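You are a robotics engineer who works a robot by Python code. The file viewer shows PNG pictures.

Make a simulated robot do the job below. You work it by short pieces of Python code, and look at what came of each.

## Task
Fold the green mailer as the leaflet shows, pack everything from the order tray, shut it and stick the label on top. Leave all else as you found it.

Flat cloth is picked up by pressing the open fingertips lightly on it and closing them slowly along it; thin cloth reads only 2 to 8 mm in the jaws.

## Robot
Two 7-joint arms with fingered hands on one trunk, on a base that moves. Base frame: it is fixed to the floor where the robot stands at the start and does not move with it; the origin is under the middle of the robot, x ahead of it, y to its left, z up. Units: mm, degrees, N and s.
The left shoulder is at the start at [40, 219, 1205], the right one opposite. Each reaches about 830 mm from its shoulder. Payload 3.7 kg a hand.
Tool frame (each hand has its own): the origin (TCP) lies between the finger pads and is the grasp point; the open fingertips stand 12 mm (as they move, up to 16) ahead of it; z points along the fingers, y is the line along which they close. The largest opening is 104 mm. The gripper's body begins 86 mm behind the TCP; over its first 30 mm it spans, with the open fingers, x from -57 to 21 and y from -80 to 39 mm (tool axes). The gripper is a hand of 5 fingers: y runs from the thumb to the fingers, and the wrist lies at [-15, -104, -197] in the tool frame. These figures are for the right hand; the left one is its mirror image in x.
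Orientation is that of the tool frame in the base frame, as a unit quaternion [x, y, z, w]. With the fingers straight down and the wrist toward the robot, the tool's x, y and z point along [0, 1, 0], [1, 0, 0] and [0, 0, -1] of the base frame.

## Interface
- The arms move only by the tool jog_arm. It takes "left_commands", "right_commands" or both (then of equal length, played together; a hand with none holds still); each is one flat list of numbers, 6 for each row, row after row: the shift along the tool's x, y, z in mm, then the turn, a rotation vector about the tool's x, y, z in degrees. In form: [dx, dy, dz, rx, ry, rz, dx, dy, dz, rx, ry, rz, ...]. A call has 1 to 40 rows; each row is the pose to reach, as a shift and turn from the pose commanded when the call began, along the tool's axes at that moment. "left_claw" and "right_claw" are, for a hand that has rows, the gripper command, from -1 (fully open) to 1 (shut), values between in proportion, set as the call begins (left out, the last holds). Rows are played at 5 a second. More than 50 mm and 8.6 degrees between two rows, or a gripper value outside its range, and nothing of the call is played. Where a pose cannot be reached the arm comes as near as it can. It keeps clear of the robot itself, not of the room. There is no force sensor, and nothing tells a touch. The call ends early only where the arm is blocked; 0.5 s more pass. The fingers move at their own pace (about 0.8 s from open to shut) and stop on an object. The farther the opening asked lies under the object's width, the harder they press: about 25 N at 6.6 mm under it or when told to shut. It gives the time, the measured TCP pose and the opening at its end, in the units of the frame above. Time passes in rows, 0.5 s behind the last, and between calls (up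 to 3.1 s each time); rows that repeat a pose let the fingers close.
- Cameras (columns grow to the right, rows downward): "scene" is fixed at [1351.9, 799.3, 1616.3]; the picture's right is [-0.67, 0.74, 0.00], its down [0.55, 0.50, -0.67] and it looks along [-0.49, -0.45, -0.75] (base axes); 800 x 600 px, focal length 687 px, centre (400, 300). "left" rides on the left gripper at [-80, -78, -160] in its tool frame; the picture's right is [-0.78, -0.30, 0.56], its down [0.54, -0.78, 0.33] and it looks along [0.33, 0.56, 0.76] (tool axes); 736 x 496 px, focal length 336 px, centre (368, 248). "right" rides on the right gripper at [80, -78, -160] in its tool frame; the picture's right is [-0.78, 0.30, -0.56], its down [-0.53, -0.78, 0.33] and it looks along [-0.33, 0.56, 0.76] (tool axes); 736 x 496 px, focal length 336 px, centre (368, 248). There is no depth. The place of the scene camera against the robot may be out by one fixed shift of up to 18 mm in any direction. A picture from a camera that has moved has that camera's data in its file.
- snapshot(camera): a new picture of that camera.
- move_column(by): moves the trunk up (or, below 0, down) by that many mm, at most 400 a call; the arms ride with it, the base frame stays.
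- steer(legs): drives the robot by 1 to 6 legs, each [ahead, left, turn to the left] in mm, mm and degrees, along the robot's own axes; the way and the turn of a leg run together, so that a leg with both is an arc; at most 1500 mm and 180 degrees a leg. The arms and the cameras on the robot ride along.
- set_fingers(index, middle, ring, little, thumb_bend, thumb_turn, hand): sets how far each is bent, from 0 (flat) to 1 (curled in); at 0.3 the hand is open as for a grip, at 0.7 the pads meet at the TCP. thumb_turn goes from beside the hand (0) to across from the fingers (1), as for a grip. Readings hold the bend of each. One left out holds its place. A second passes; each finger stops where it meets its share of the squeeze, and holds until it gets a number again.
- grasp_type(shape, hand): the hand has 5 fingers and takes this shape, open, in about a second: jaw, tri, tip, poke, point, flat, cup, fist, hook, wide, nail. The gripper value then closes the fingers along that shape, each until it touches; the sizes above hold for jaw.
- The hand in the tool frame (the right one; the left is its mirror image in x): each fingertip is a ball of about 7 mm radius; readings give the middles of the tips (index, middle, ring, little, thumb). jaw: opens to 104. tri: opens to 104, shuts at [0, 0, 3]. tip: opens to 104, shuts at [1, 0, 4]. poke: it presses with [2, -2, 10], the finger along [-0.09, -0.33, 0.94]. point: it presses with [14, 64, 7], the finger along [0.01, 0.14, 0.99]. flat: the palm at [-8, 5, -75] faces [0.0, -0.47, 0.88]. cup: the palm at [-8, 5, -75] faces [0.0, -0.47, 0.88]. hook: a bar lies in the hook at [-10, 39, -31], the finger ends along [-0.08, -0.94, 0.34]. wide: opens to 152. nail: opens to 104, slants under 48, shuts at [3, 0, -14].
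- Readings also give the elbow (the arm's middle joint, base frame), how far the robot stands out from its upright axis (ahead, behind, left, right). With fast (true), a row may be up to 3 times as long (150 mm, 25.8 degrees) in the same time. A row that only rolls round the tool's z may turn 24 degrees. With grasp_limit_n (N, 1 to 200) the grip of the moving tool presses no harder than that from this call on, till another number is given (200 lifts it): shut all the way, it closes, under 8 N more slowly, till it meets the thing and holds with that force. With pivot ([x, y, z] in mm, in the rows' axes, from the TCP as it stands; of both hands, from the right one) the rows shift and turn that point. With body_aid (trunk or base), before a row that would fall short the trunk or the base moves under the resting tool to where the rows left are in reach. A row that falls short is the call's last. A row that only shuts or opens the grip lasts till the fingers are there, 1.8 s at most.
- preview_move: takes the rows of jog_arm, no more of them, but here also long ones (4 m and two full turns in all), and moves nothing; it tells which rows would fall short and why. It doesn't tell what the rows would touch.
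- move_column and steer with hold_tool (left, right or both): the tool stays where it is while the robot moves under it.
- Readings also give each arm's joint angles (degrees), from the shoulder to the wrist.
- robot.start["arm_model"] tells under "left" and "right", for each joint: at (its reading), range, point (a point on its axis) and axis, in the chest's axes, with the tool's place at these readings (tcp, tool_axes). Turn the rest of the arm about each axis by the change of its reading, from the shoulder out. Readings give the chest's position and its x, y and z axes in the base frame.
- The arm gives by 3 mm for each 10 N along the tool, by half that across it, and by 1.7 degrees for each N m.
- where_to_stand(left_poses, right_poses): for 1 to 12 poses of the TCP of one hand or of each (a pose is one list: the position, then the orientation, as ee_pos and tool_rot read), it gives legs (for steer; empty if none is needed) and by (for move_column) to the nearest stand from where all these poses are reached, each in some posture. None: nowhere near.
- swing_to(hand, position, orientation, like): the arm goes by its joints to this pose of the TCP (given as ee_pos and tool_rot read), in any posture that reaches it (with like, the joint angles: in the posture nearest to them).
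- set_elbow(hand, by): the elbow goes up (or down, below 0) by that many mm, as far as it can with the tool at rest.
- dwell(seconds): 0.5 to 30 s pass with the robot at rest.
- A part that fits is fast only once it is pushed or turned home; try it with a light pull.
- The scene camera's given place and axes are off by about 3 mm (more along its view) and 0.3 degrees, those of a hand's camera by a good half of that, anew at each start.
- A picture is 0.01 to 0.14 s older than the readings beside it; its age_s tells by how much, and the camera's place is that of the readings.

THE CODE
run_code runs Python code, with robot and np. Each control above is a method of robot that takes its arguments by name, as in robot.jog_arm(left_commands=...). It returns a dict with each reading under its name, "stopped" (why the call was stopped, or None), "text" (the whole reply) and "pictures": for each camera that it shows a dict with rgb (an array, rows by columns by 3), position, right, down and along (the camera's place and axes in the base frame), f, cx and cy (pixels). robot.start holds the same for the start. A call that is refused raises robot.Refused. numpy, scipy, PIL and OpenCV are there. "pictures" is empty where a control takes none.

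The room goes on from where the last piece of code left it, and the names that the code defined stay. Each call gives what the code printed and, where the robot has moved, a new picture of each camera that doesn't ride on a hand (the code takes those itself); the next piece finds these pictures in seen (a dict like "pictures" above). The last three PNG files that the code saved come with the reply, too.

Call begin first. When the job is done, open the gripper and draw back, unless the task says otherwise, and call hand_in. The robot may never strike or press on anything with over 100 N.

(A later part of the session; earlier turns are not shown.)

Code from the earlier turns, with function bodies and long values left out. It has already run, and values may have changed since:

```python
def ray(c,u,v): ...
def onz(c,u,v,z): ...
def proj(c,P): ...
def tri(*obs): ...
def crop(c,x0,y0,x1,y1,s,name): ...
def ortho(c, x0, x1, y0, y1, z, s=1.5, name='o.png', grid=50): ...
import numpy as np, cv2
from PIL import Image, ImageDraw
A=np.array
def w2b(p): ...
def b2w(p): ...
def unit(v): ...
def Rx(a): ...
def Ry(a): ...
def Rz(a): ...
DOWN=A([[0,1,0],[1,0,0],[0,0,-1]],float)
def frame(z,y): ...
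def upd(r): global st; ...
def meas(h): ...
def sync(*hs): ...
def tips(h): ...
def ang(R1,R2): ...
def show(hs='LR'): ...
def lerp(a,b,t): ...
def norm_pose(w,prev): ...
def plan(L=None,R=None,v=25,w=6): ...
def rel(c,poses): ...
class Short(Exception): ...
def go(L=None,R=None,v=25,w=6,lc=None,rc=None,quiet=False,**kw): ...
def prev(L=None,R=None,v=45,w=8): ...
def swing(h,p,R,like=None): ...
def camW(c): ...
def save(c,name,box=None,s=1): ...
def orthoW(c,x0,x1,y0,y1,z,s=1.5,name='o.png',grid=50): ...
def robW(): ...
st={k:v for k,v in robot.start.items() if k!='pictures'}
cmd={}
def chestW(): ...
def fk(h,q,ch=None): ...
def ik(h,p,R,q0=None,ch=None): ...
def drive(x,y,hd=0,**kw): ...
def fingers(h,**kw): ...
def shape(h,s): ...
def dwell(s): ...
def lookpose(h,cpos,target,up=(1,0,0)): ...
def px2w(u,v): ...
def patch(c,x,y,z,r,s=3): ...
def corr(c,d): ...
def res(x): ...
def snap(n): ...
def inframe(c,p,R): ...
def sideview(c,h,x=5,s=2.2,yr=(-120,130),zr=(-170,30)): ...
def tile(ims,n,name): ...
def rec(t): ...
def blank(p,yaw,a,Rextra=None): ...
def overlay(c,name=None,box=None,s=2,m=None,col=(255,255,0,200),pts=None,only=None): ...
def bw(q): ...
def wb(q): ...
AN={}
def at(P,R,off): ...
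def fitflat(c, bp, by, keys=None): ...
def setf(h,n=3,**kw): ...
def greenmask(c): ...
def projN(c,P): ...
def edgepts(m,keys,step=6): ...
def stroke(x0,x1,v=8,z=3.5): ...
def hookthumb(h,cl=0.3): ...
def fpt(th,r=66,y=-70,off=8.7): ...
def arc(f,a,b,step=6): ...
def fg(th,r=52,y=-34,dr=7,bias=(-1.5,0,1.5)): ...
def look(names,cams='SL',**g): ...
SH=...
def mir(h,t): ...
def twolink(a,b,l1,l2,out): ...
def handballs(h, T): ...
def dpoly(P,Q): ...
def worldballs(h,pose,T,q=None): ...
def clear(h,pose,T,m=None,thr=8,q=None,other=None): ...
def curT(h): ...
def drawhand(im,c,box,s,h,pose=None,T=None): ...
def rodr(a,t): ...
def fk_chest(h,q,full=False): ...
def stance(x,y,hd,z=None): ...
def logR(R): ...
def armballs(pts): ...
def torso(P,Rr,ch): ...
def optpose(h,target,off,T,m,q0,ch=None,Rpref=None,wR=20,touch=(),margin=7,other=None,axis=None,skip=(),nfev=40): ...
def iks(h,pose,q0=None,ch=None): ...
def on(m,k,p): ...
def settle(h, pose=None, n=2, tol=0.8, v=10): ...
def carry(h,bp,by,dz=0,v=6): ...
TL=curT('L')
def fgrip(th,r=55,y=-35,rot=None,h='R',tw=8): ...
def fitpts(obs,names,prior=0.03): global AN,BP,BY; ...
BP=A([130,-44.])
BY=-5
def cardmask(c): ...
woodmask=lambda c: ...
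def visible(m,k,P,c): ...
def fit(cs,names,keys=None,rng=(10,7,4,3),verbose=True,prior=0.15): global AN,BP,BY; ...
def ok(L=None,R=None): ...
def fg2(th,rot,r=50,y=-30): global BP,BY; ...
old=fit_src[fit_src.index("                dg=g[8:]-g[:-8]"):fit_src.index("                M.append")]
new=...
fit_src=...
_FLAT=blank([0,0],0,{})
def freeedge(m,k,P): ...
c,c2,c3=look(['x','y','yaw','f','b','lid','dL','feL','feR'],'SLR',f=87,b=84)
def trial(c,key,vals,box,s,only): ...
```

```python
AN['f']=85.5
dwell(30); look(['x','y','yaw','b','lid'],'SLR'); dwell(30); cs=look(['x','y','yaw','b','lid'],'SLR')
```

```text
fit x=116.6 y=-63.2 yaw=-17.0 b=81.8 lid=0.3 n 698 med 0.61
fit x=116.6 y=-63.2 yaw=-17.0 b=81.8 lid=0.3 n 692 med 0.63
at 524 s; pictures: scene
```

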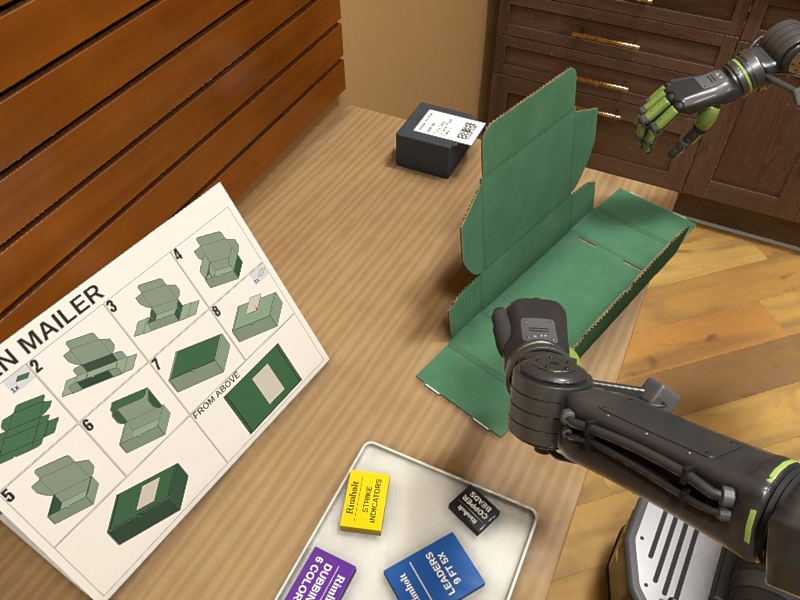

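```python
def plan_push(h,key,angles,loc,T,Rp,ch=None,base=None,bp=None,by=None,other=None,tip=0,wR=15,verbose=True,q=None,panel=None,margin=6,extra=None,touch=None):
    off=mir(h,T[tip]); out=[]; bp=BP if bp is None else bp; by=BY if by is None else by
    for i,th in enumerate(angles):
        a={**(base or AN),key:th}
        if extra: a.update(extra(th))
        m=blank(bp,by,a); tg=on(m,panel or key,loc(th) if callable(loc) else loc)
        if q is None: q,_=iks(h,(tg-Rp@off,Rp),q0=[35,35,-30,80,60,-70,0],ch=ch)
        pose,q,cost=optpose(h,tg,off,T,m,q,ch,Rp,wR=wR,touch=touch or (['ind','mid','rin','lit','th'][tip]+'T',['ind','mid','rin','lit','th'][tip]+'M'),other=other,margin=margin)
        Rp=pose[1]; out.append(pose)
        if verbose: print(' ',th,cost,pose[0].round(),pose[1][:,2].round(2),q.round().astype(int),clear(h,pose,T,m,thr=4,other=other))
    return out
bp=A([115,-30.]);by=0
for stc in [(-330,-30,0,370)]:
    ch=stance(*stc); a0={'f':85.5,'b':85,'dL':14}
    ph=(A([115-30,-20,10.]),DOWN); qh,cst=iks('R',ph,q0=[40,10,-55,100,15,-90,40],ch=ch); print('hold',qh.round(),cst,clear('R',ph,SH['jaw'](50),blank(bp,by,{**a0,'b':116}),thr=10))
    oth=worldballs('R',ph,SH['jaw'](50),qh)
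    print('back');plan_push('L','b',[80,98,116],[62,108,-8.5],TL,frame([-.55,-.72,-.42],[.8,-.6,0]),ch,a0,bp,by,oth)
    print('beL');plan_push('L','beL',[-5,25,55,85,115],[45,58,-8.5],TL,frame([-.35,-.7,-.6],[.9,-.4,0]),ch,a0,bp,by,oth)
    print('feL');plan_push('L','feL',[-5,25,55,85,115],[-45,58,-8.5],TL,Rz(-50)@Ry(-30)@DOWN,ch,{**a0,'beL':90},bp,by,oth)
```

```text
hold [ 29.   9. -59. 110.  -2. -98.  59.] 0.3 base/midT:-4 f/thB:-4 base/indT:-3 base/thT:-2 table/midT:-2 f/thM:-1 table/indT:-1 base/rinT:0 table/thT:0
back
  80 3.6 [182. 125.  60.] [-0.68 -0.55 -0.48] [ 56  19 -27  28  96 -99 -30] b/indT:0 b/indM:3
  98 0.9 [163. 124.  63.] [-0.68 -0.55 -0.48] [ 48  23 -25  43  98 -98 -23] b/indT:0 b/indM:4
  116 0.8 [143. 124.  60.] [-0.68 -0.55 -0.48] [ 43  26 -26  52 100 -96 -19] b/indT:0
beL
  -5 0.8 [165. 183.  43.] [-0.37 -0.7  -0.6 ] [ 29  35 -15  69  96 -78 -12] beL/indM:-2 beL/indT:0
  25 0.7 [135. 182.  46.] [-0.37 -0.7  -0.6 ] [ 24  40 -17  78 100 -74  -9] beL/indT:0 beL/indM:3
  55 0.7 [109. 166.  48.] [-0.37 -0.7  -0.6 ] [ 19  44 -20  87 103 -68  -6] beL/indT:0
  85 0.7 [ 95. 139.  49.] [-0.37 -0.7  -0.6 ] [ 18  46 -24  93 103 -62  -2] beL/indT:0
  115 0.7 [ 96. 109.  49.] [-0.37 -0.7  -0.6 ] [ 20  46 -29  95 101 -57   2] beL/indT:0
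feL
  -5 0.9 [-11. 195.  19.] [ 0.32 -0.38 -0.87] [-36  47   9 122 103 -35 -68] feL/indT:0 feL/indM:3
  25 0.9 [ 19. 194.  22.] [ 0.32 -0.38 -0.87] [-28  49   5 119 101 -35 -64] feL/indT:0
  55 0.8 [ 45. 178.  24.] [ 0.32 -0.38 -0.87] [-19  51  -3 117  97 -33 -58] feL/indT:0
  85 0.8 [ 60. 151.  25.] [ 0.32 -0.38 -0.87] [-12  52 -13 117  89 -28 -49] feL/indT:0
  115 0.7 [ 59. 121.  25.] [ 0.32 -0.38 -0.87] [ -7  53 -22 119  78 -24 -37] feL/indT:0 feL/indM:2
at 524 s; pictures: none, as the robot has not moved
```

```python
go(R=[(bw([-90,-60,150]),fgrip(85,115,-30,88)[1]),fgrip(85,100,-30,88)],v=25,w=7,quiet=True)
go(R=[fgrip(85.5,54,-30,90)],v=15,quiet=True); settle('R')
go(R=[None]*3,rc=1,quiet=True); look(['x','y','yaw'])
carry('R',(108,-30),2,dz=0.5,v=5); BP=A([108,-30.]);BY=0; 
fit([snap('S'),snap('L')],['x','y','yaw','b'],rng=(20,14,10,7,4,3))
go(R=[None],rc=0.3,quiet=True); go(R=[cmd['R'][0]+[0,0,60],(bw([-20,0,130]),Rz(BY)@DOWN)],v=20,quiet=True)
drive(-335,-25,-6,); show()
c,c2,c3=look(['x','y','yaw','b'],'SLR')
tile([overlay(c2,None,s=1),overlay(c3,None,s=1)],2,'r.png')
```

```text
fit x=115.3 y=-61.7 yaw=-17.0 n 353 med 0.54
R p [ 24.1 -63.   56. ] err [-0.7 -0.6  0.6] 0.6deg w 0.0 q [48, 24, -77, 118, 19, -87, 68]
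fit x=107.6 y=-39.5 yaw=-4.4 b=81.2 n 395 med 0.64
drive None [-337.9  -29.9] -6.2
L p [160.6 208.6 170.2] err [0. 0. 0.] 0.0deg w 133.6 q [-66, 108, 44, 96, 162, -40, -89]
R p [129.6 -52.4 128.7] err [0. 0. 0.] 0.0deg w 37.8 q [57, 12, -69, 106, 24, -101, 72]
fit x=109.0 y=-39.0 yaw=-4.4 b=82.1 n 363 med 0.77
at 539 s; pictures: scene, r.png
```

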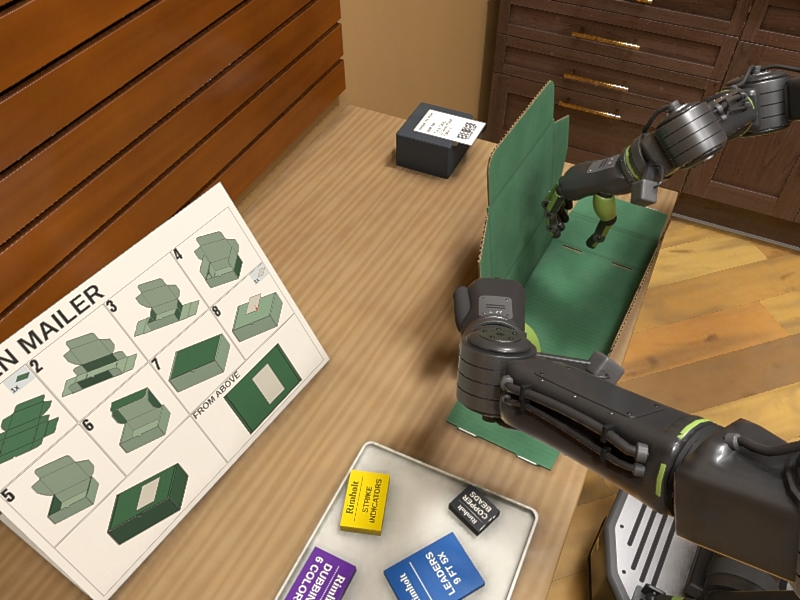

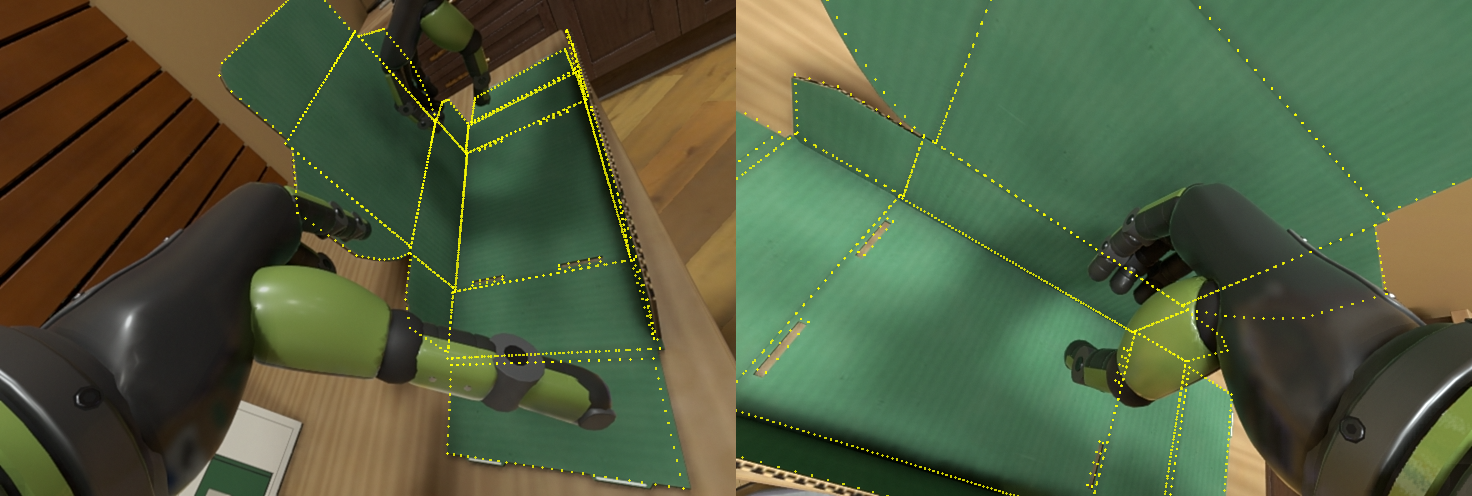

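```python
r=upd(robot.set_elbow(hand='left',by=-200)); print(r['stopped']); sync('L'); show('L')
go(R=[(bw([-20,10,100]),Rz(BY)@DOWN),bw([-20,10,20])],v=20,quiet=True); go(R=[bw([-20,10,8.5])],v=4)
AN['f']=80
oth=worldballs('R',meas('R'),curT('R'),st['right_joint angles'])
PB=plan_push('L','b',[76,88,100,110,117],[62,108,-8.5],TL,Rz(BY)@frame([-.6,-.68,-.42],[.8,-.6,0]),other=oth)
print(clear('R',meas('R'),curT('R'),blank(BP,BY,{**AN,'b':117}),thr=10))
p0=PB[0]; app=[(p0[0]+Rz(BY)@A([10,120,40]),p0[1]),(p0[0]+Rz(BY)@A([12,70,5]),p0[1]),(p0[0]+Rz(BY)@A([8,0,0]),p0[1])]
def chk(h,W,T=None,m=None,thr=4,other=None,v=20):
    rows=plan(**{h:W},v=v,w=8)[h]; T=curT(h) if T is None else T
    for i,r in enumerate(rows):
        s=clear(h,r,T,m,thr,other=other)
        if s: print('  row',i,'/',len(rows),r[0].round(),s)
    print(ok(**{h:W})[:200])
chk('L',app)
```

```text
None
L p [157.6 208.3 170.4] err [0. 0. 0.] 0.0deg w 133.6 q [-66, 108, 44, 96, 162, -40, -89]
R p [ 89.3 -25.4  12.8] err [-0.6  2.   4.3] 0.3deg w 38.1 q [46, 11, -80, 101, 11, -90, 79]
  76 3.8 [191. 109.  64.] [-0.71 -0.45 -0.55] [ 54  20 -20  27  84 -99 -32] b/indT:0 b/indM:2
  88 0.9 [179. 110.  67.] [-0.71 -0.45 -0.55] [ 48  23 -19  39  86 -99 -27] b/indT:0 b/indM:3
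  100 0.8 [166. 111.  68.] [-0.7  -0.45 -0.55] [ 44  25 -21  46  89 -98 -23] b/indT:0
  110 0.8 [155. 112.  66.] [-0.7  -0.45 -0.55] [ 42  27 -22  51  93 -96 -22] b/indT:0
  117 0.8 [148. 113.  63.] [-0.7  -0.46 -0.55] [ 40  28 -22  53  94 -96 -22] b/indT:0 dL/thM:4
base/indT:-1 base/midT:0 base/thT:1 table/indT:1 table/midT:2 table/thT:3 base/rinT:4 lid/palm:6 table/rinT:6
left hand would fall short: row 1, 2, 3, 4, 5, 6, 7, 8, 9, 10, 11, 12 (row 1: joint 1, 5 at its end (1 is at the shoulder); short by 7.0 mm and 4.0 degrees; another posture of the arm reaches the last
at 543 s; pictures: scene
```

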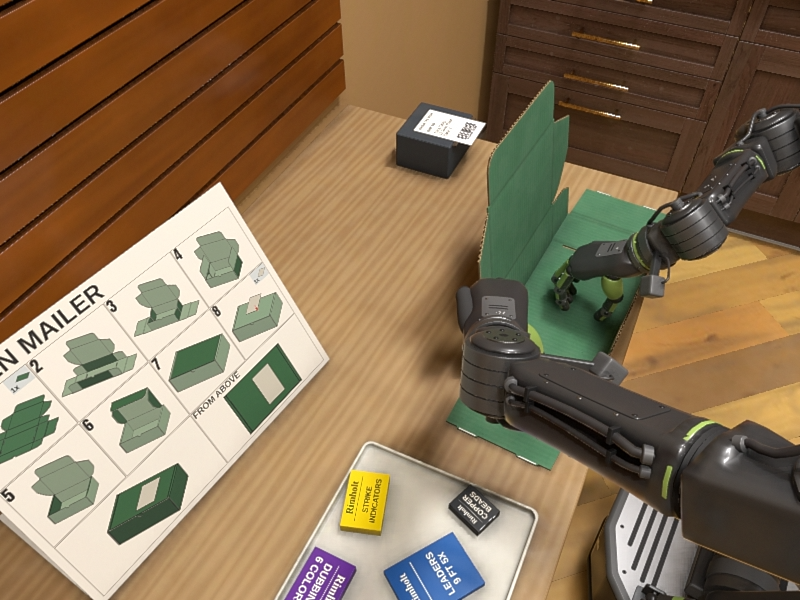

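```python
tgt=(A([60,400,230.]),Rz(-60)@Ry(-10)@DOWN)
print(ok(L=[cmd['L'][0]+[-80,130,0]]))
print(iks('L',tgt,q0=[20,50,-10,100,100,-70,-40]))
```

```text
every row is in reach left fingertips at the last pose, as now bent (base frame): [[936.0, 624.0, 987.0], [1012.0, 656.0, 1022.0], [1024.0, 647.0, 1027.0], [1032.0, 639.0, 1031.0], [1008.0, 754.0, 976.0]]
(array([  -1.45035143,   57.86007607,   39.95195406,   95.42401267,   99.69922956, -102.04056091,  -53.07727062]), 0.3)
at 543 s; pictures: scene
```

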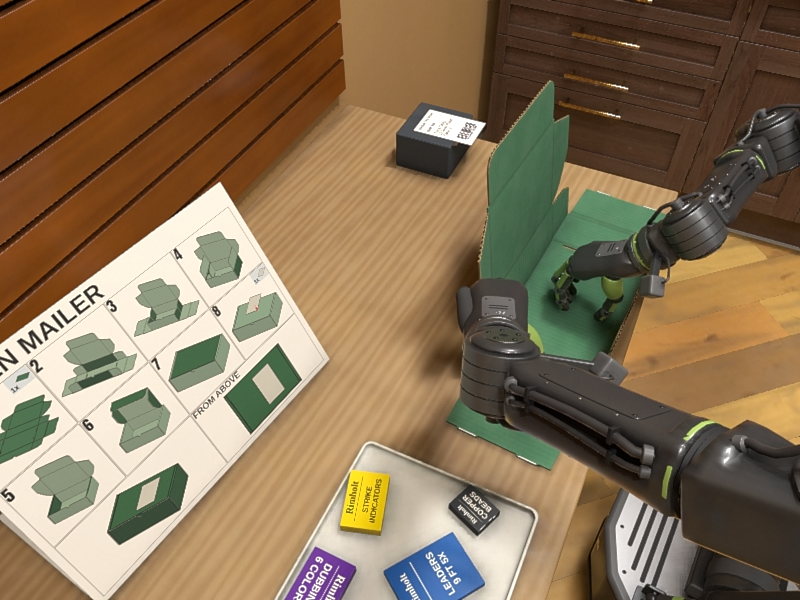

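```python
go(L=[cmd['L'][0]+[-80,130,10]],v=30)
swing('L',[90,350,200],Rz(-65)@Ry(-15)@DOWN,like=[20,55,-5,95,100,-80,-30])
chk('L',app)
```

```text
L p [ 78.9 337.9 179.7] err [ 1.3 -0.4 -0.7] 0.1deg w 133.6 q [-42, 81, 35, 94, 140, -66, -83]
swing err [ 0.7 -0.2  0.2] 0.4
L p [ 90.7 349.8 200.2] err [0. 0. 0.] 0.0deg w 133.6 q [-5, 64, 26, 95, 110, -85, -59]
left hand would fall short: row 8, 9, 10, 11 (row 8: the arm is stretched; short by 21.0 mm and 7.0 degrees; another posture of the arm reaches the last pose; with body_aid the robot looks for a place
at 547 s; pictures: scene
```

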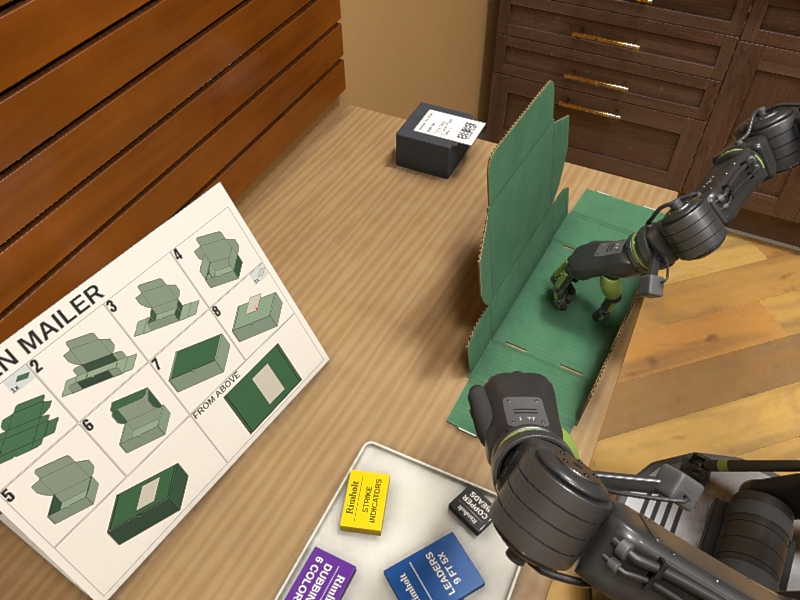

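```python
go(R=[bw([-20,10,40])],quiet=True)
drive(-295,-20,-6,hold_tool='both'); r=upd(robot.move_column(by=-25,hold_tool='both')); sync(); show()
go(R=[(bw([-20,10,20]),Rz(BY)@DOWN)],v=10,quiet=True); go(R=[bw([-20,10,8.5])],v=4)
oth=worldballs('R',meas('R'),curT('R'),st['right_joint angles'])
PB=plan_push('L','b',[76,88,100,110,117],[62,108,-8.5],TL,Rz(BY)@frame([-.6,-.68,-.42],[.8,-.6,0]),other=oth)
p0=PB[0]; app=[(p0[0]+Rz(BY)@A([5,120,40]),p0[1]),(p0[0]+Rz(BY)@A([10,70,5]),p0[1]),(p0[0]+Rz(BY)@A([6,0,0]),p0[1])]
chk('L',app)
```

```text
drive None [-294.7  -17.4] -5.8
L p [ 92.3 349.8 199.8] err [0. 0. 0.] 0.0deg w 133.6 q [-14, 60, 40, 105, 110, -89, -52]
R p [ 89.3 -26.7  42.9] err [0. 0. 0.] 0.0deg w 36.1 q [47, 14, -79, 116, 13, -103, 81]
R p [ 89.7 -27.5  14. ] err [-0.2 -0.1  5.5] 0.5deg w 37.0 q [45, 15, -80, 113, 10, -98, 81]
  76 2.6 [192. 110.  58.] [-0.75 -0.52 -0.42] [ 44  25 -24  43 101 -99 -25] b/indT:0 b/indM:2
  88 0.8 [180. 111.  61.] [-0.75 -0.52 -0.42] [ 40  28 -24  50 104 -98 -21] b/indT:0 b/indM:3
  100 0.8 [166. 112.  62.] [-0.75 -0.52 -0.42] [ 37  30 -25  56 106 -96 -19] b/indT:0
  110 0.8 [156. 112.  61.] [-0.74 -0.52 -0.42] [ 35  32 -26  60 108 -94 -18] b/indT:0
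  117 0.8 [149. 113.  59.] [-0.75 -0.51 -0.43] [ 35  33 -28  62 110 -93 -19] b/indT:0
every row is in reach left fingertips at the last pose, as now bent (base frame): [[761.0, 428.0, 861.0], [849.0, 440.0, 873.0], [860.0, 435.0, 862.0], [867.0, 431.0, 854.0], [842.0, 525.0, 940.0]]
at 553 s; pictures: scene
```

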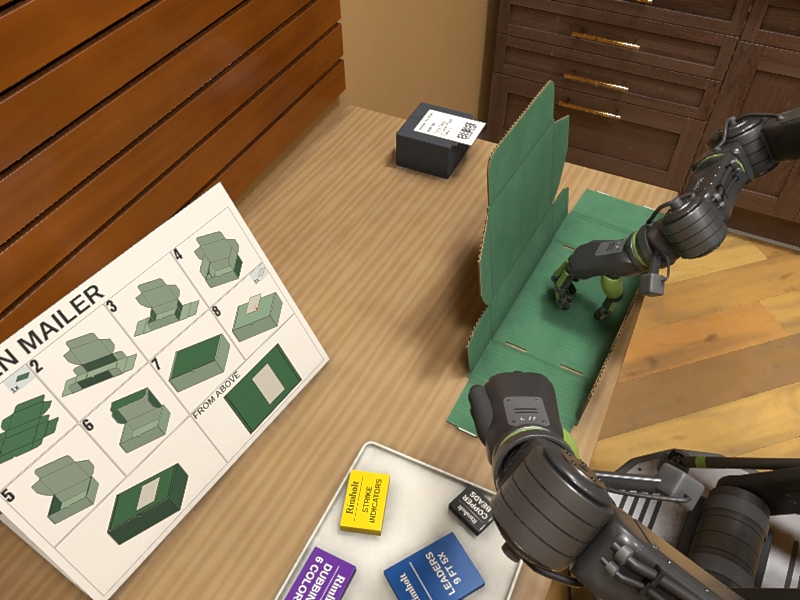

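```python
go(L=app,v=20,w=6)
go(L=PB,v=6,w=3); print(st['left_fingertips'][0])
c,c2,c3=look(['x','y','yaw','b','lid'],'SLR',b=113)
m=blank(BP,BY,AN);print(np.linalg.inv(m['_b'])@np.r_[tips('L')[0],1])
tile([overlay(c2,None,s=1),overlay(c,None,(400,40,760,420),1.3)],2,'r.png')
```

```text
L p [197.3 108.7  59.9] err [-0.9 -0.7  2.3] 0.1deg w 133.6 q [46, 27, -31, 43, 108, -97, -25]
L p [148.4 112.7  60.4] err [-0.6 -0.8  1.5] 0.5deg w 135.7 q [34, 34, -28, 64, 110, -92, -17]
[-7.6, 58.0, 3.0]
fit x=107.0 y=-39.7 yaw=-4.2 b=111.6 lid=1.4 n 232 med 0.56
[ 63.80075816 106.6910675   -6.08782376   1.        ]
at 560 s; pictures: scene, r.png
```

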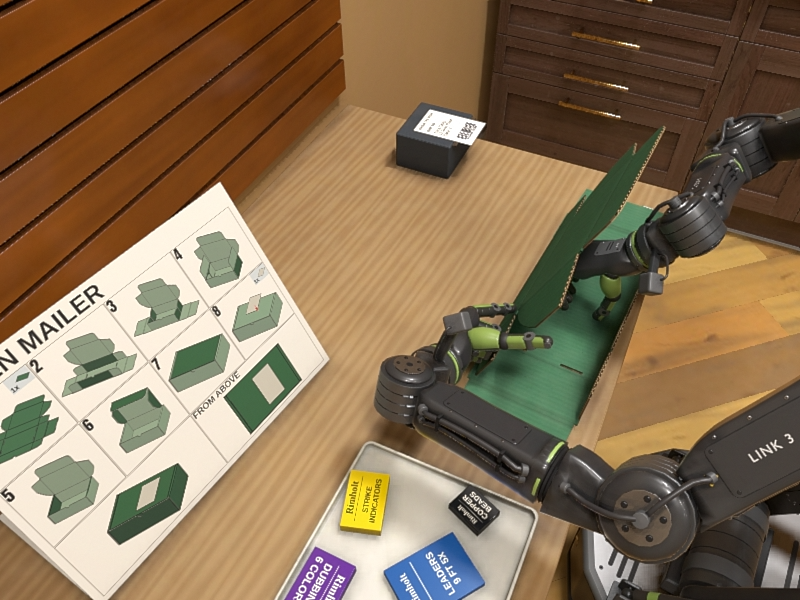

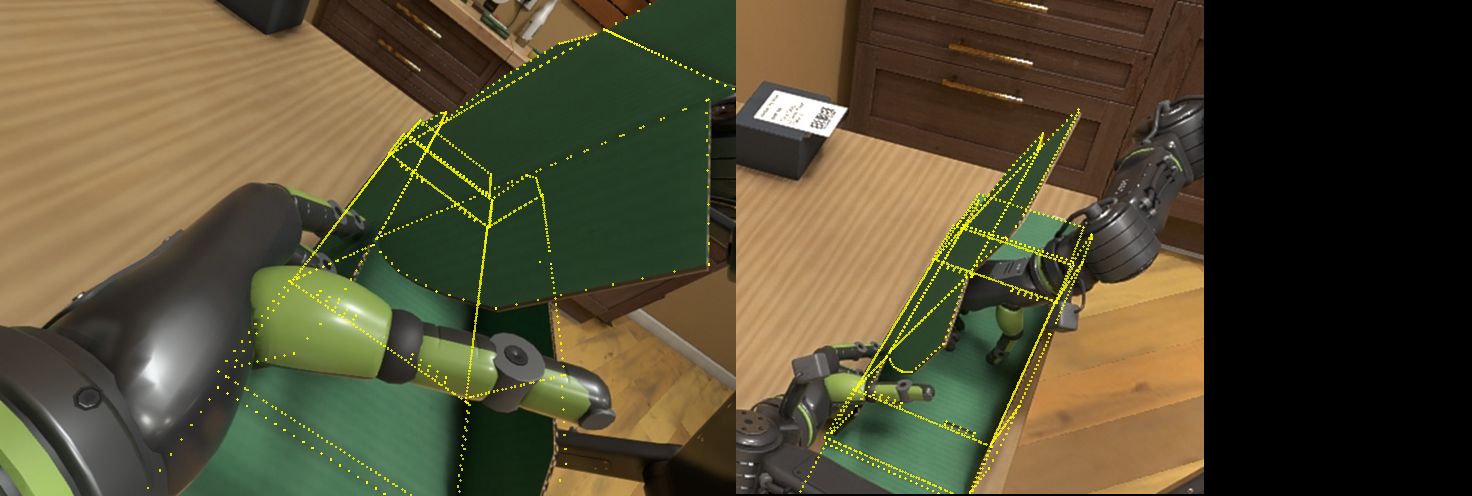

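```python
p,R=cmd['L']; go(L=[p+Rz(BY)@A([-3.2,0,-1.5])],quiet=True)
look(['x','y','yaw','b'],'SLR',b=115,lid=.5); dwell(20)
go(L=PB[::-1]+[app[2]],v=6,w=3,quiet=True)
c,c2,c3=look(['x','y','yaw','b','lid'],'SLR',b=88)
tile([overlay(c2,None,s=1),overlay(c,None,(400,40,760,420),1.3)],2,'r.png')
```

```text
fit x=107.3 y=-39.9 yaw=-4.1 b=115.3 n 251 med 0.46
fit x=108.2 y=-43.4 yaw=-4.2 b=95.6 lid=-8.0? n 66 med 0.42
at 584 s; pictures: scene, r.png
```

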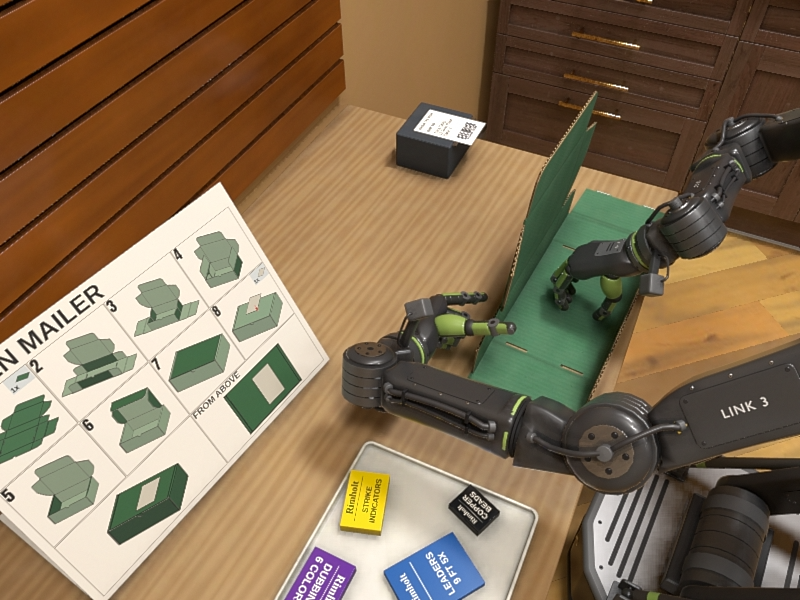

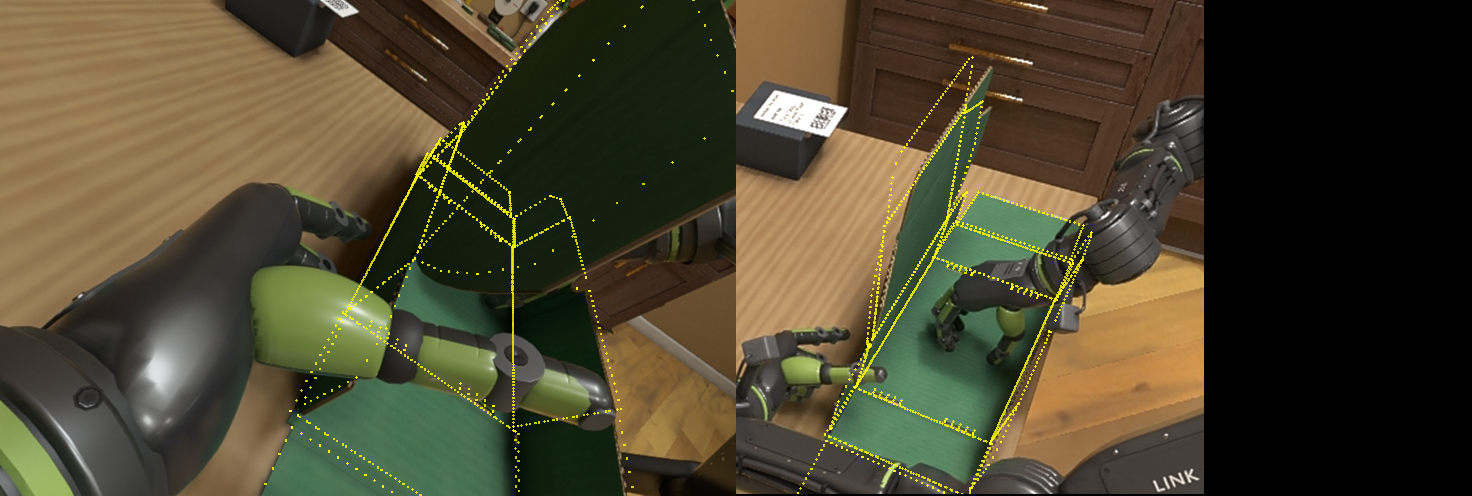

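```python
VL=(A([110,230,160.]),Rz(-65)@Ry(-25)@DOWN)
go(L=[app[1],app[0],VL],v=20,w=6)
BP=A([107.5,-39.7]);AN.update(b=95,lid=0.3)
c,c2,c3=look(['x','y','yaw','b'],'SLR')
tile([trial(c2,'f',[78,82,86],(480,0,736,420),2,['f','feL']),trial(c2,'b',[90,94,98],(200,0,520,420),2,['b','beL','lid','dL'])],2,'r.png')
```

```text
L p [108.8 230.4 161.9] err [-1.2  0.4  1.9] 0.1deg w 133.6 q [-15, 59, 22, 117, 110, -63, -51]
fit x=107.5 y=-40.0 yaw=-4.1 b=94.2 n 287 med 0.63
at 589 s; pictures: scene, r.png
```

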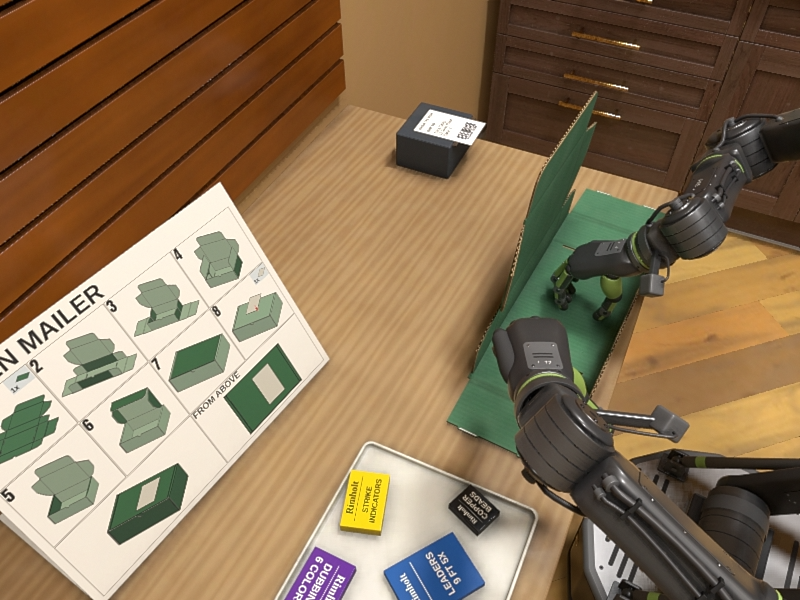

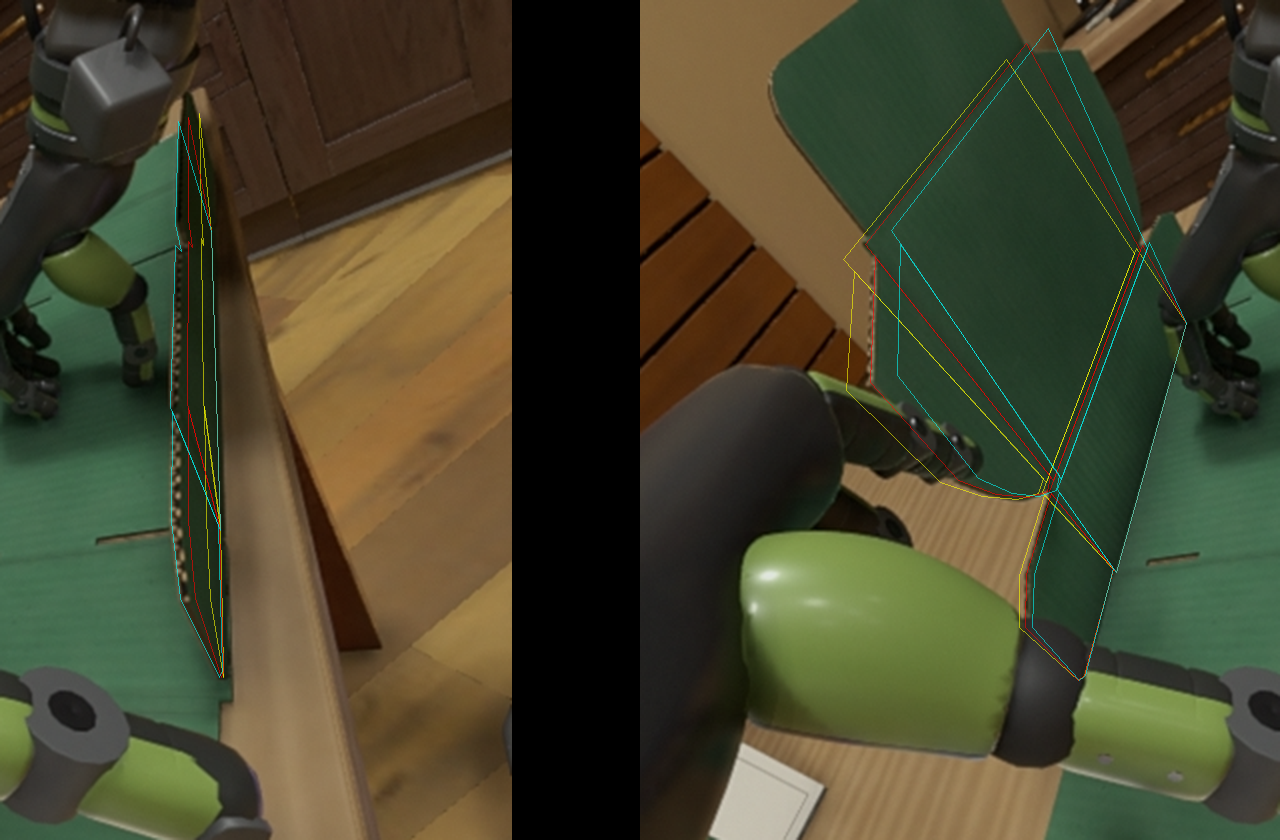

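```python
AN['f']=85
PB2=plan_push('L','b',[98,90,83],[150,100,8.5],TL,frame([.6,-.65,-.4],[-.1,-.5,.8]),other=oth,q=A(st['left_joint angles']),wR=8)
p0=PB2[0]; app2=[(p0[0]+Rz(BY)@A([-25,50,0]),p0[1]),p0]
chk('L',app2,other=oth)
```

```text
98 5.6 [137.  91. 114.] [ 0.47 -0.44 -0.77] [-13  37  -5 130  54 -31 -17] lid/indT:0
  90 0.7 [158.  90. 117.] [ 0.47 -0.44 -0.76] [ -7  43 -11 127  52 -27 -10] lid/indT:0
  83 0.7 [176.  88. 116.] [ 0.47 -0.45 -0.76] [ -1  47 -17 123  49 -23  -3] lid/indT:0
every row is in reach left fingertips at the last pose, as now bent (base frame): [[739.0, 484.0, 948.0], [792.0, 556.0, 954.0], [809.0, 554.0, 957.0], [820.0, 552.0, 960.0], [734.0, 622.0, 893.0]]
at 589 s; pictures: scene
```

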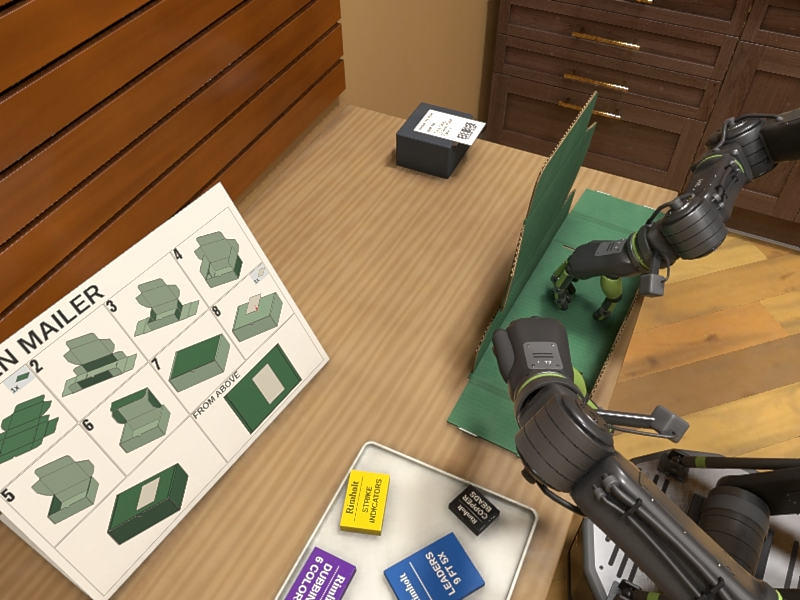

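```python
go(L=app2,v=20,w=6,quiet=True); go(L=PB2[1:],v=4,quiet=True)
look(['b'],'SLR',b=84)
go(L=PB2[::-1][1:]+[app2[0],VL],v=12,quiet=True)
c,c2,c3=look(['x','y','yaw','b','lid'],'SLR',b=87)
```

```text
fit b=83.6 n 235 med 0.57
fit x=107.2 y=-39.6 yaw=-4.3 b=83.2 lid=0.9 n 326 med 0.67
at 598 s; pictures: scene
```

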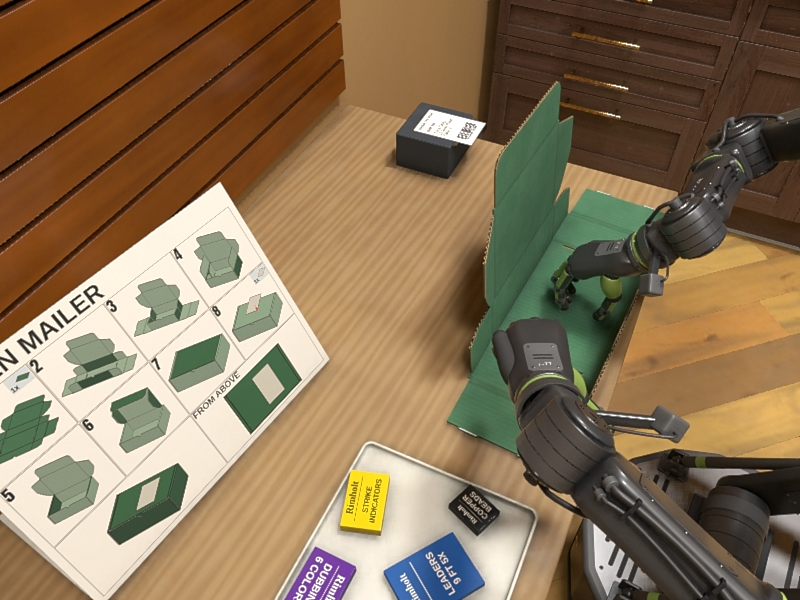

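```python
PE=plan_push('L','beL',[-6,15,35,55,75,95,116],[42,58,-8.5],TL,Rz(BY)@frame([-.4,-.7,-.55],[.9,-.45,0]),other=oth,base={**AN,'b':86},q=A(st['left_joint angles']),wR=30)
p0=PE[0]; app=[(p0[0]+Rz(BY)@A([0,70,60]),p0[1]),(p0[0]+Rz(BY)@A([12,45,5]),p0[1]),(p0[0]+Rz(BY)@A([8,0,0]),p0[1])]
chk('L',app,other=oth)
go(L=app,v=20,w=6,quiet=True)
go(L=PE,v=6,w=3)
c,c2,c3=look(['x','y','yaw','b'],'SLR',beL=113,b=88)
tile([trial(c3,'beL',[105,113,121],(0,0,300,300),2.4,['beL','b']),overlay(c,None,(420,220,620,420),3.6)],2,'r.png')
```

```text
-6 1.1 [175. 170.  40.] [-0.46 -0.68 -0.56] [ 20  42 -16  75 106 -75 -15] beL/indM:-1 beL/indT:0
  15 0.7 [154. 173.  41.] [-0.46 -0.68 -0.56] [ 16  45 -16  80 109 -72 -15] beL/indT:0 beL/indM:2
  35 0.7 [134. 169.  43.] [-0.46 -0.68 -0.56] [ 12  49 -17  86 111 -68 -14] beL/indT:0
  55 0.7 [117. 158.  44.] [-0.46 -0.68 -0.56] [  9  51 -18  91 113 -64 -13] beL/indT:0
  75 0.7 [104. 142.  45.] [-0.46 -0.68 -0.56] [  7  52 -20  95 113 -60 -11] beL/indT:0
  95 0.7 [ 98. 123.  45.] [-0.46 -0.68 -0.56] [  8  52 -23  98 111 -57  -9] beL/indT:0
  116 0.7 [ 99. 101.  45.] [-0.46 -0.68 -0.56] [ 10  51 -27  99 109 -54  -6] beL/indT:0
every row is in reach left fingertips at the last pose, as now bent (base frame): [[831.0, 450.0, 844.0], [906.0, 493.0, 866.0], [920.0, 491.0, 856.0], [929.0, 490.0, 849.0], [861.0, 574.0, 919.0]]
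L p [ 96.5 100.6  44.2] err [-2.5 -0.6 -0.6] 0.2deg w 133.3 q [9, 50, -24, 100, 108, -55, -4]
fit x=109.4 y=-38.8 yaw=-4.2 b=91.7 n 293 med 0.77
at 608 s; pictures: scene, r.png
```

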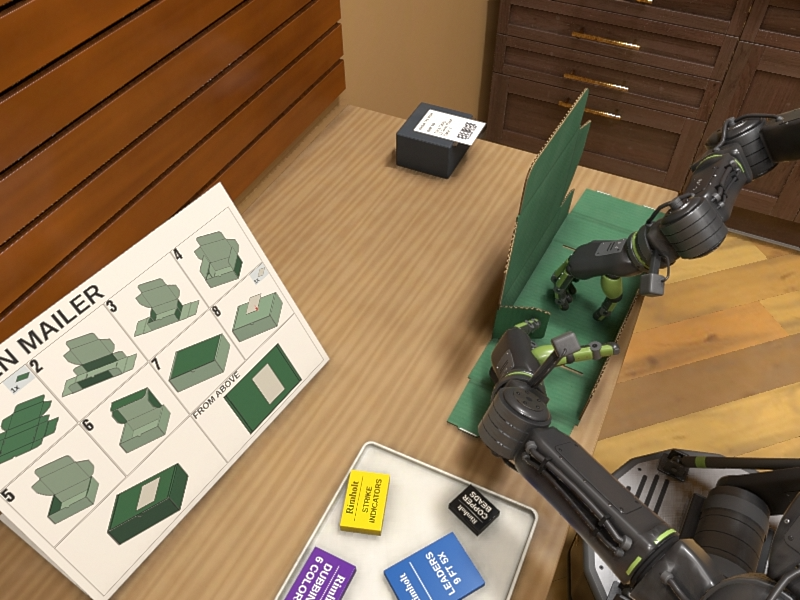

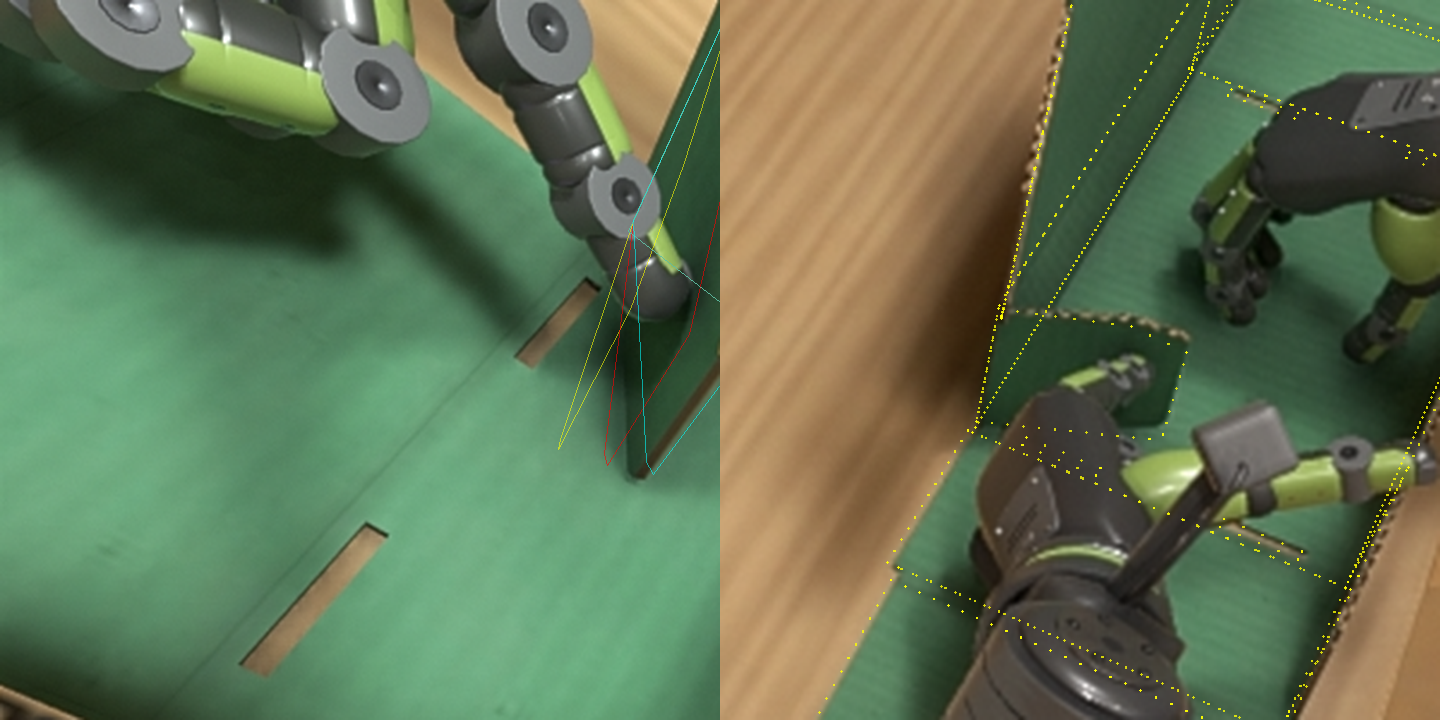

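```python
dwell(12)
go(L=PE[::-1][1:3],v=6,quiet=True); go(L=[cmd['L'][0]+Rz(BY)@A([0,25,10])],quiet=True)
c,c2,c3=look(['x','y','yaw','b'],'SLR',beL=90)
tile([trial(c3,'beL',[82,90,98],(0,0,300,300),2,['beL','slotaL','slotbL']),trial(c,'beL',[82,90,98],(440,260,600,420),3.75,['beL','slotaL','slotbL'])],2,'r.png')
```

```text
fit x=109.1 y=-41.4 yaw=-4.3 b=90.5 n 329 med 0.66
at 623 s; pictures: scene, r.png
```

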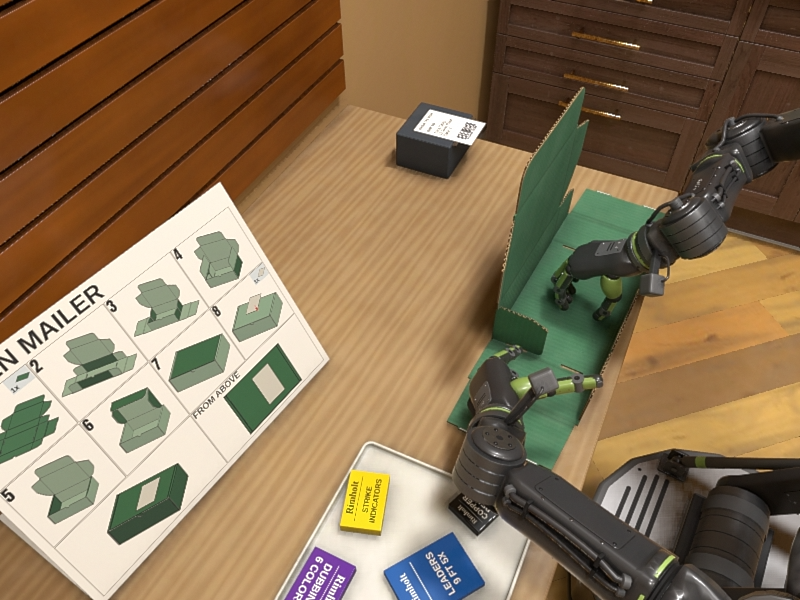

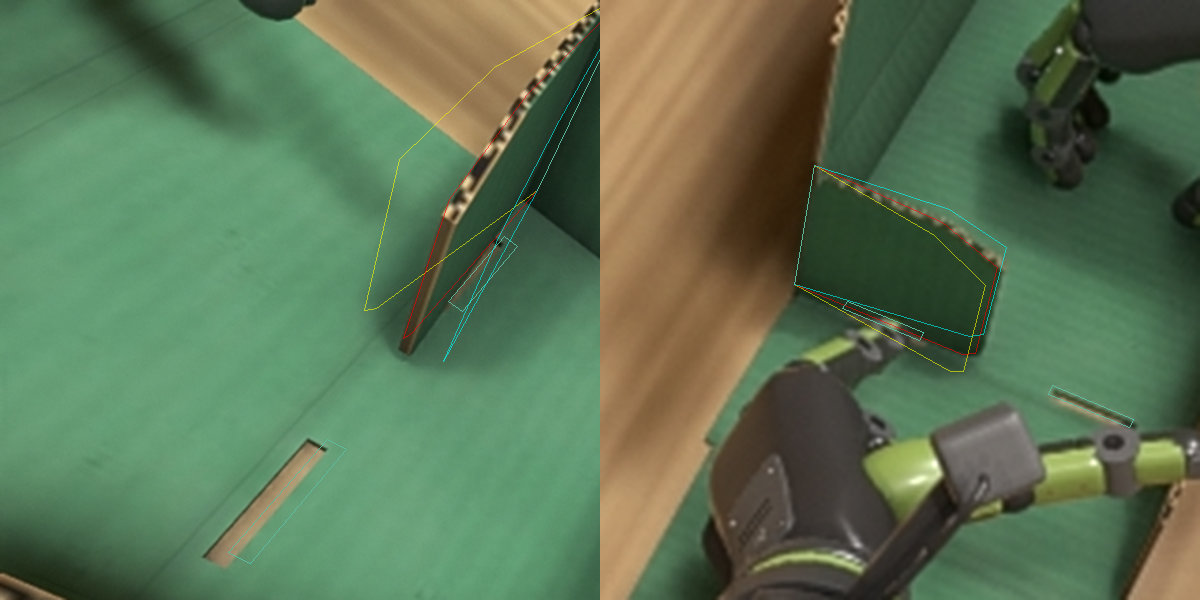

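```python
BP=A([107.5,-39.6]);AN['beL']=92
PE=plan_push('L','feL',[-6,15,35,55,75,95,115],[-42,58,-8.5],TL,Rz(BY)@Rz(-60)@Ry(-30)@DOWN,other=oth,base={**AN,'f':87},q=A([-20,50,5,120,100,-40,-60]),wR=30)
p0=PE[0]; app=[cmd['L'][0]+Rz(BY)@A([0,70,50]),(p0[0]+Rz(BY)@A([30,90,110]),p0[1]),(p0[0]+Rz(BY)@A([-8,50,30]),p0[1]),(p0[0]+Rz(BY)@A([-8,0,0]),p0[1])]
chk('L',app,other=oth)
```

```text
-6 1.1 [  7. 197.  16.] [ 0.22 -0.45 -0.87] [-42  46  16 118 114 -47 -84] feL/indT:0 feL/indM:2
  15 1.0 [ 29. 197.  18.] [ 0.22 -0.45 -0.87] [-37  46  14 116 112 -49 -81] feL/indT:0
  35 0.9 [ 48. 190.  19.] [ 0.22 -0.45 -0.87] [-31  46  11 114 110 -49 -78] feL/indT:0
  55 0.9 [ 63. 177.  19.] [ 0.22 -0.45 -0.87] [-26  47   6 114 108 -47 -75] feL/indT:0
  75 0.9 [ 73. 159.  20.] [ 0.22 -0.45 -0.87] [-22  48   1 114 105 -44 -72] feL/indT:0
  95 0.8 [ 76. 139.  20.] [ 0.22 -0.45 -0.87] [-19  49  -4 115 102 -40 -68] feL/indT:0
  115 0.8 [ 72. 119.  20.] [ 0.22 -0.45 -0.87] [-17  50  -9 117  99 -35 -64] feL/indT:0 feL/indM:3
every row is in reach left fingertips at the last pose, as now bent (base frame): [[785.0, 656.0, 842.0], [859.0, 702.0, 864.0], [873.0, 693.0, 868.0], [883.0, 687.0, 871.0], [838.0, 791.0, 809.0]]
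at 623 s; pictures: scene
```

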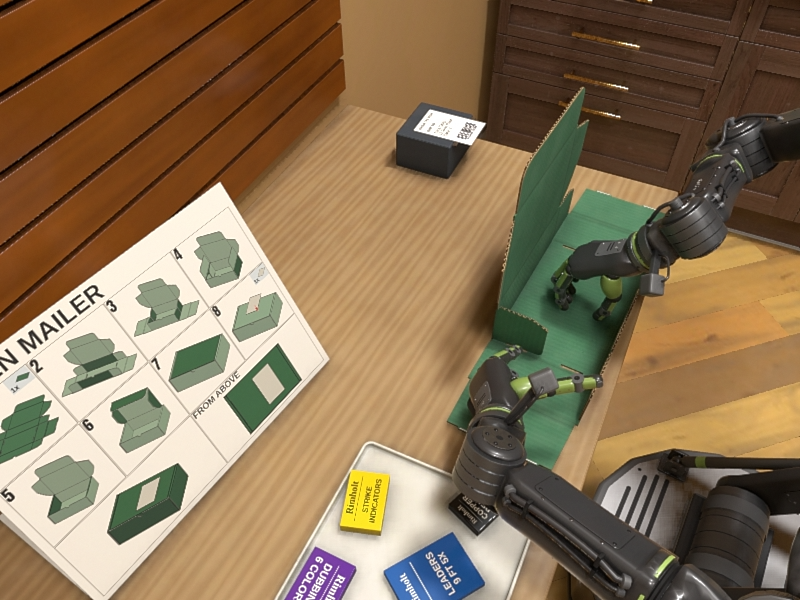

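```python
go(L=app,v=20,w=6)
go(L=PE,v=6,w=3); dwell(12)
go(L=PE[::-1][1:3],v=6,quiet=True); go(L=[cmd['L'][0]+Rz(BY)@A([0,30,20])],quiet=True)
AN['feL']=90;AN['f']=88
c,c2,c3=snap('S'),snap('L'),snap('R')
tile([trial(c3,'feL',[82,90,98],(0,80,300,380),2,['feL','slotaL','slotbL']),trial(c,'feL',[82,90,98],(480,280,640,440),3.75,['feL','f','slotaL','slotbL'])],2,'r.png'); overlay(c2,'l.png',s=1)
```

```text
L p [ -2.8 196.7  16.5] err [-2.3 -1.2  0.1] 0.2deg w 133.3 q [-39, 33, 22, 120, 104, -60, -79]
L p [ 70.7 119.5  21.1] err [-1.6  0.9  0.9] 0.2deg w 133.0 q [-19, 34, 2, 118, 89, -52, -62]
at 649 s; pictures: scene, r.png, l.png
```

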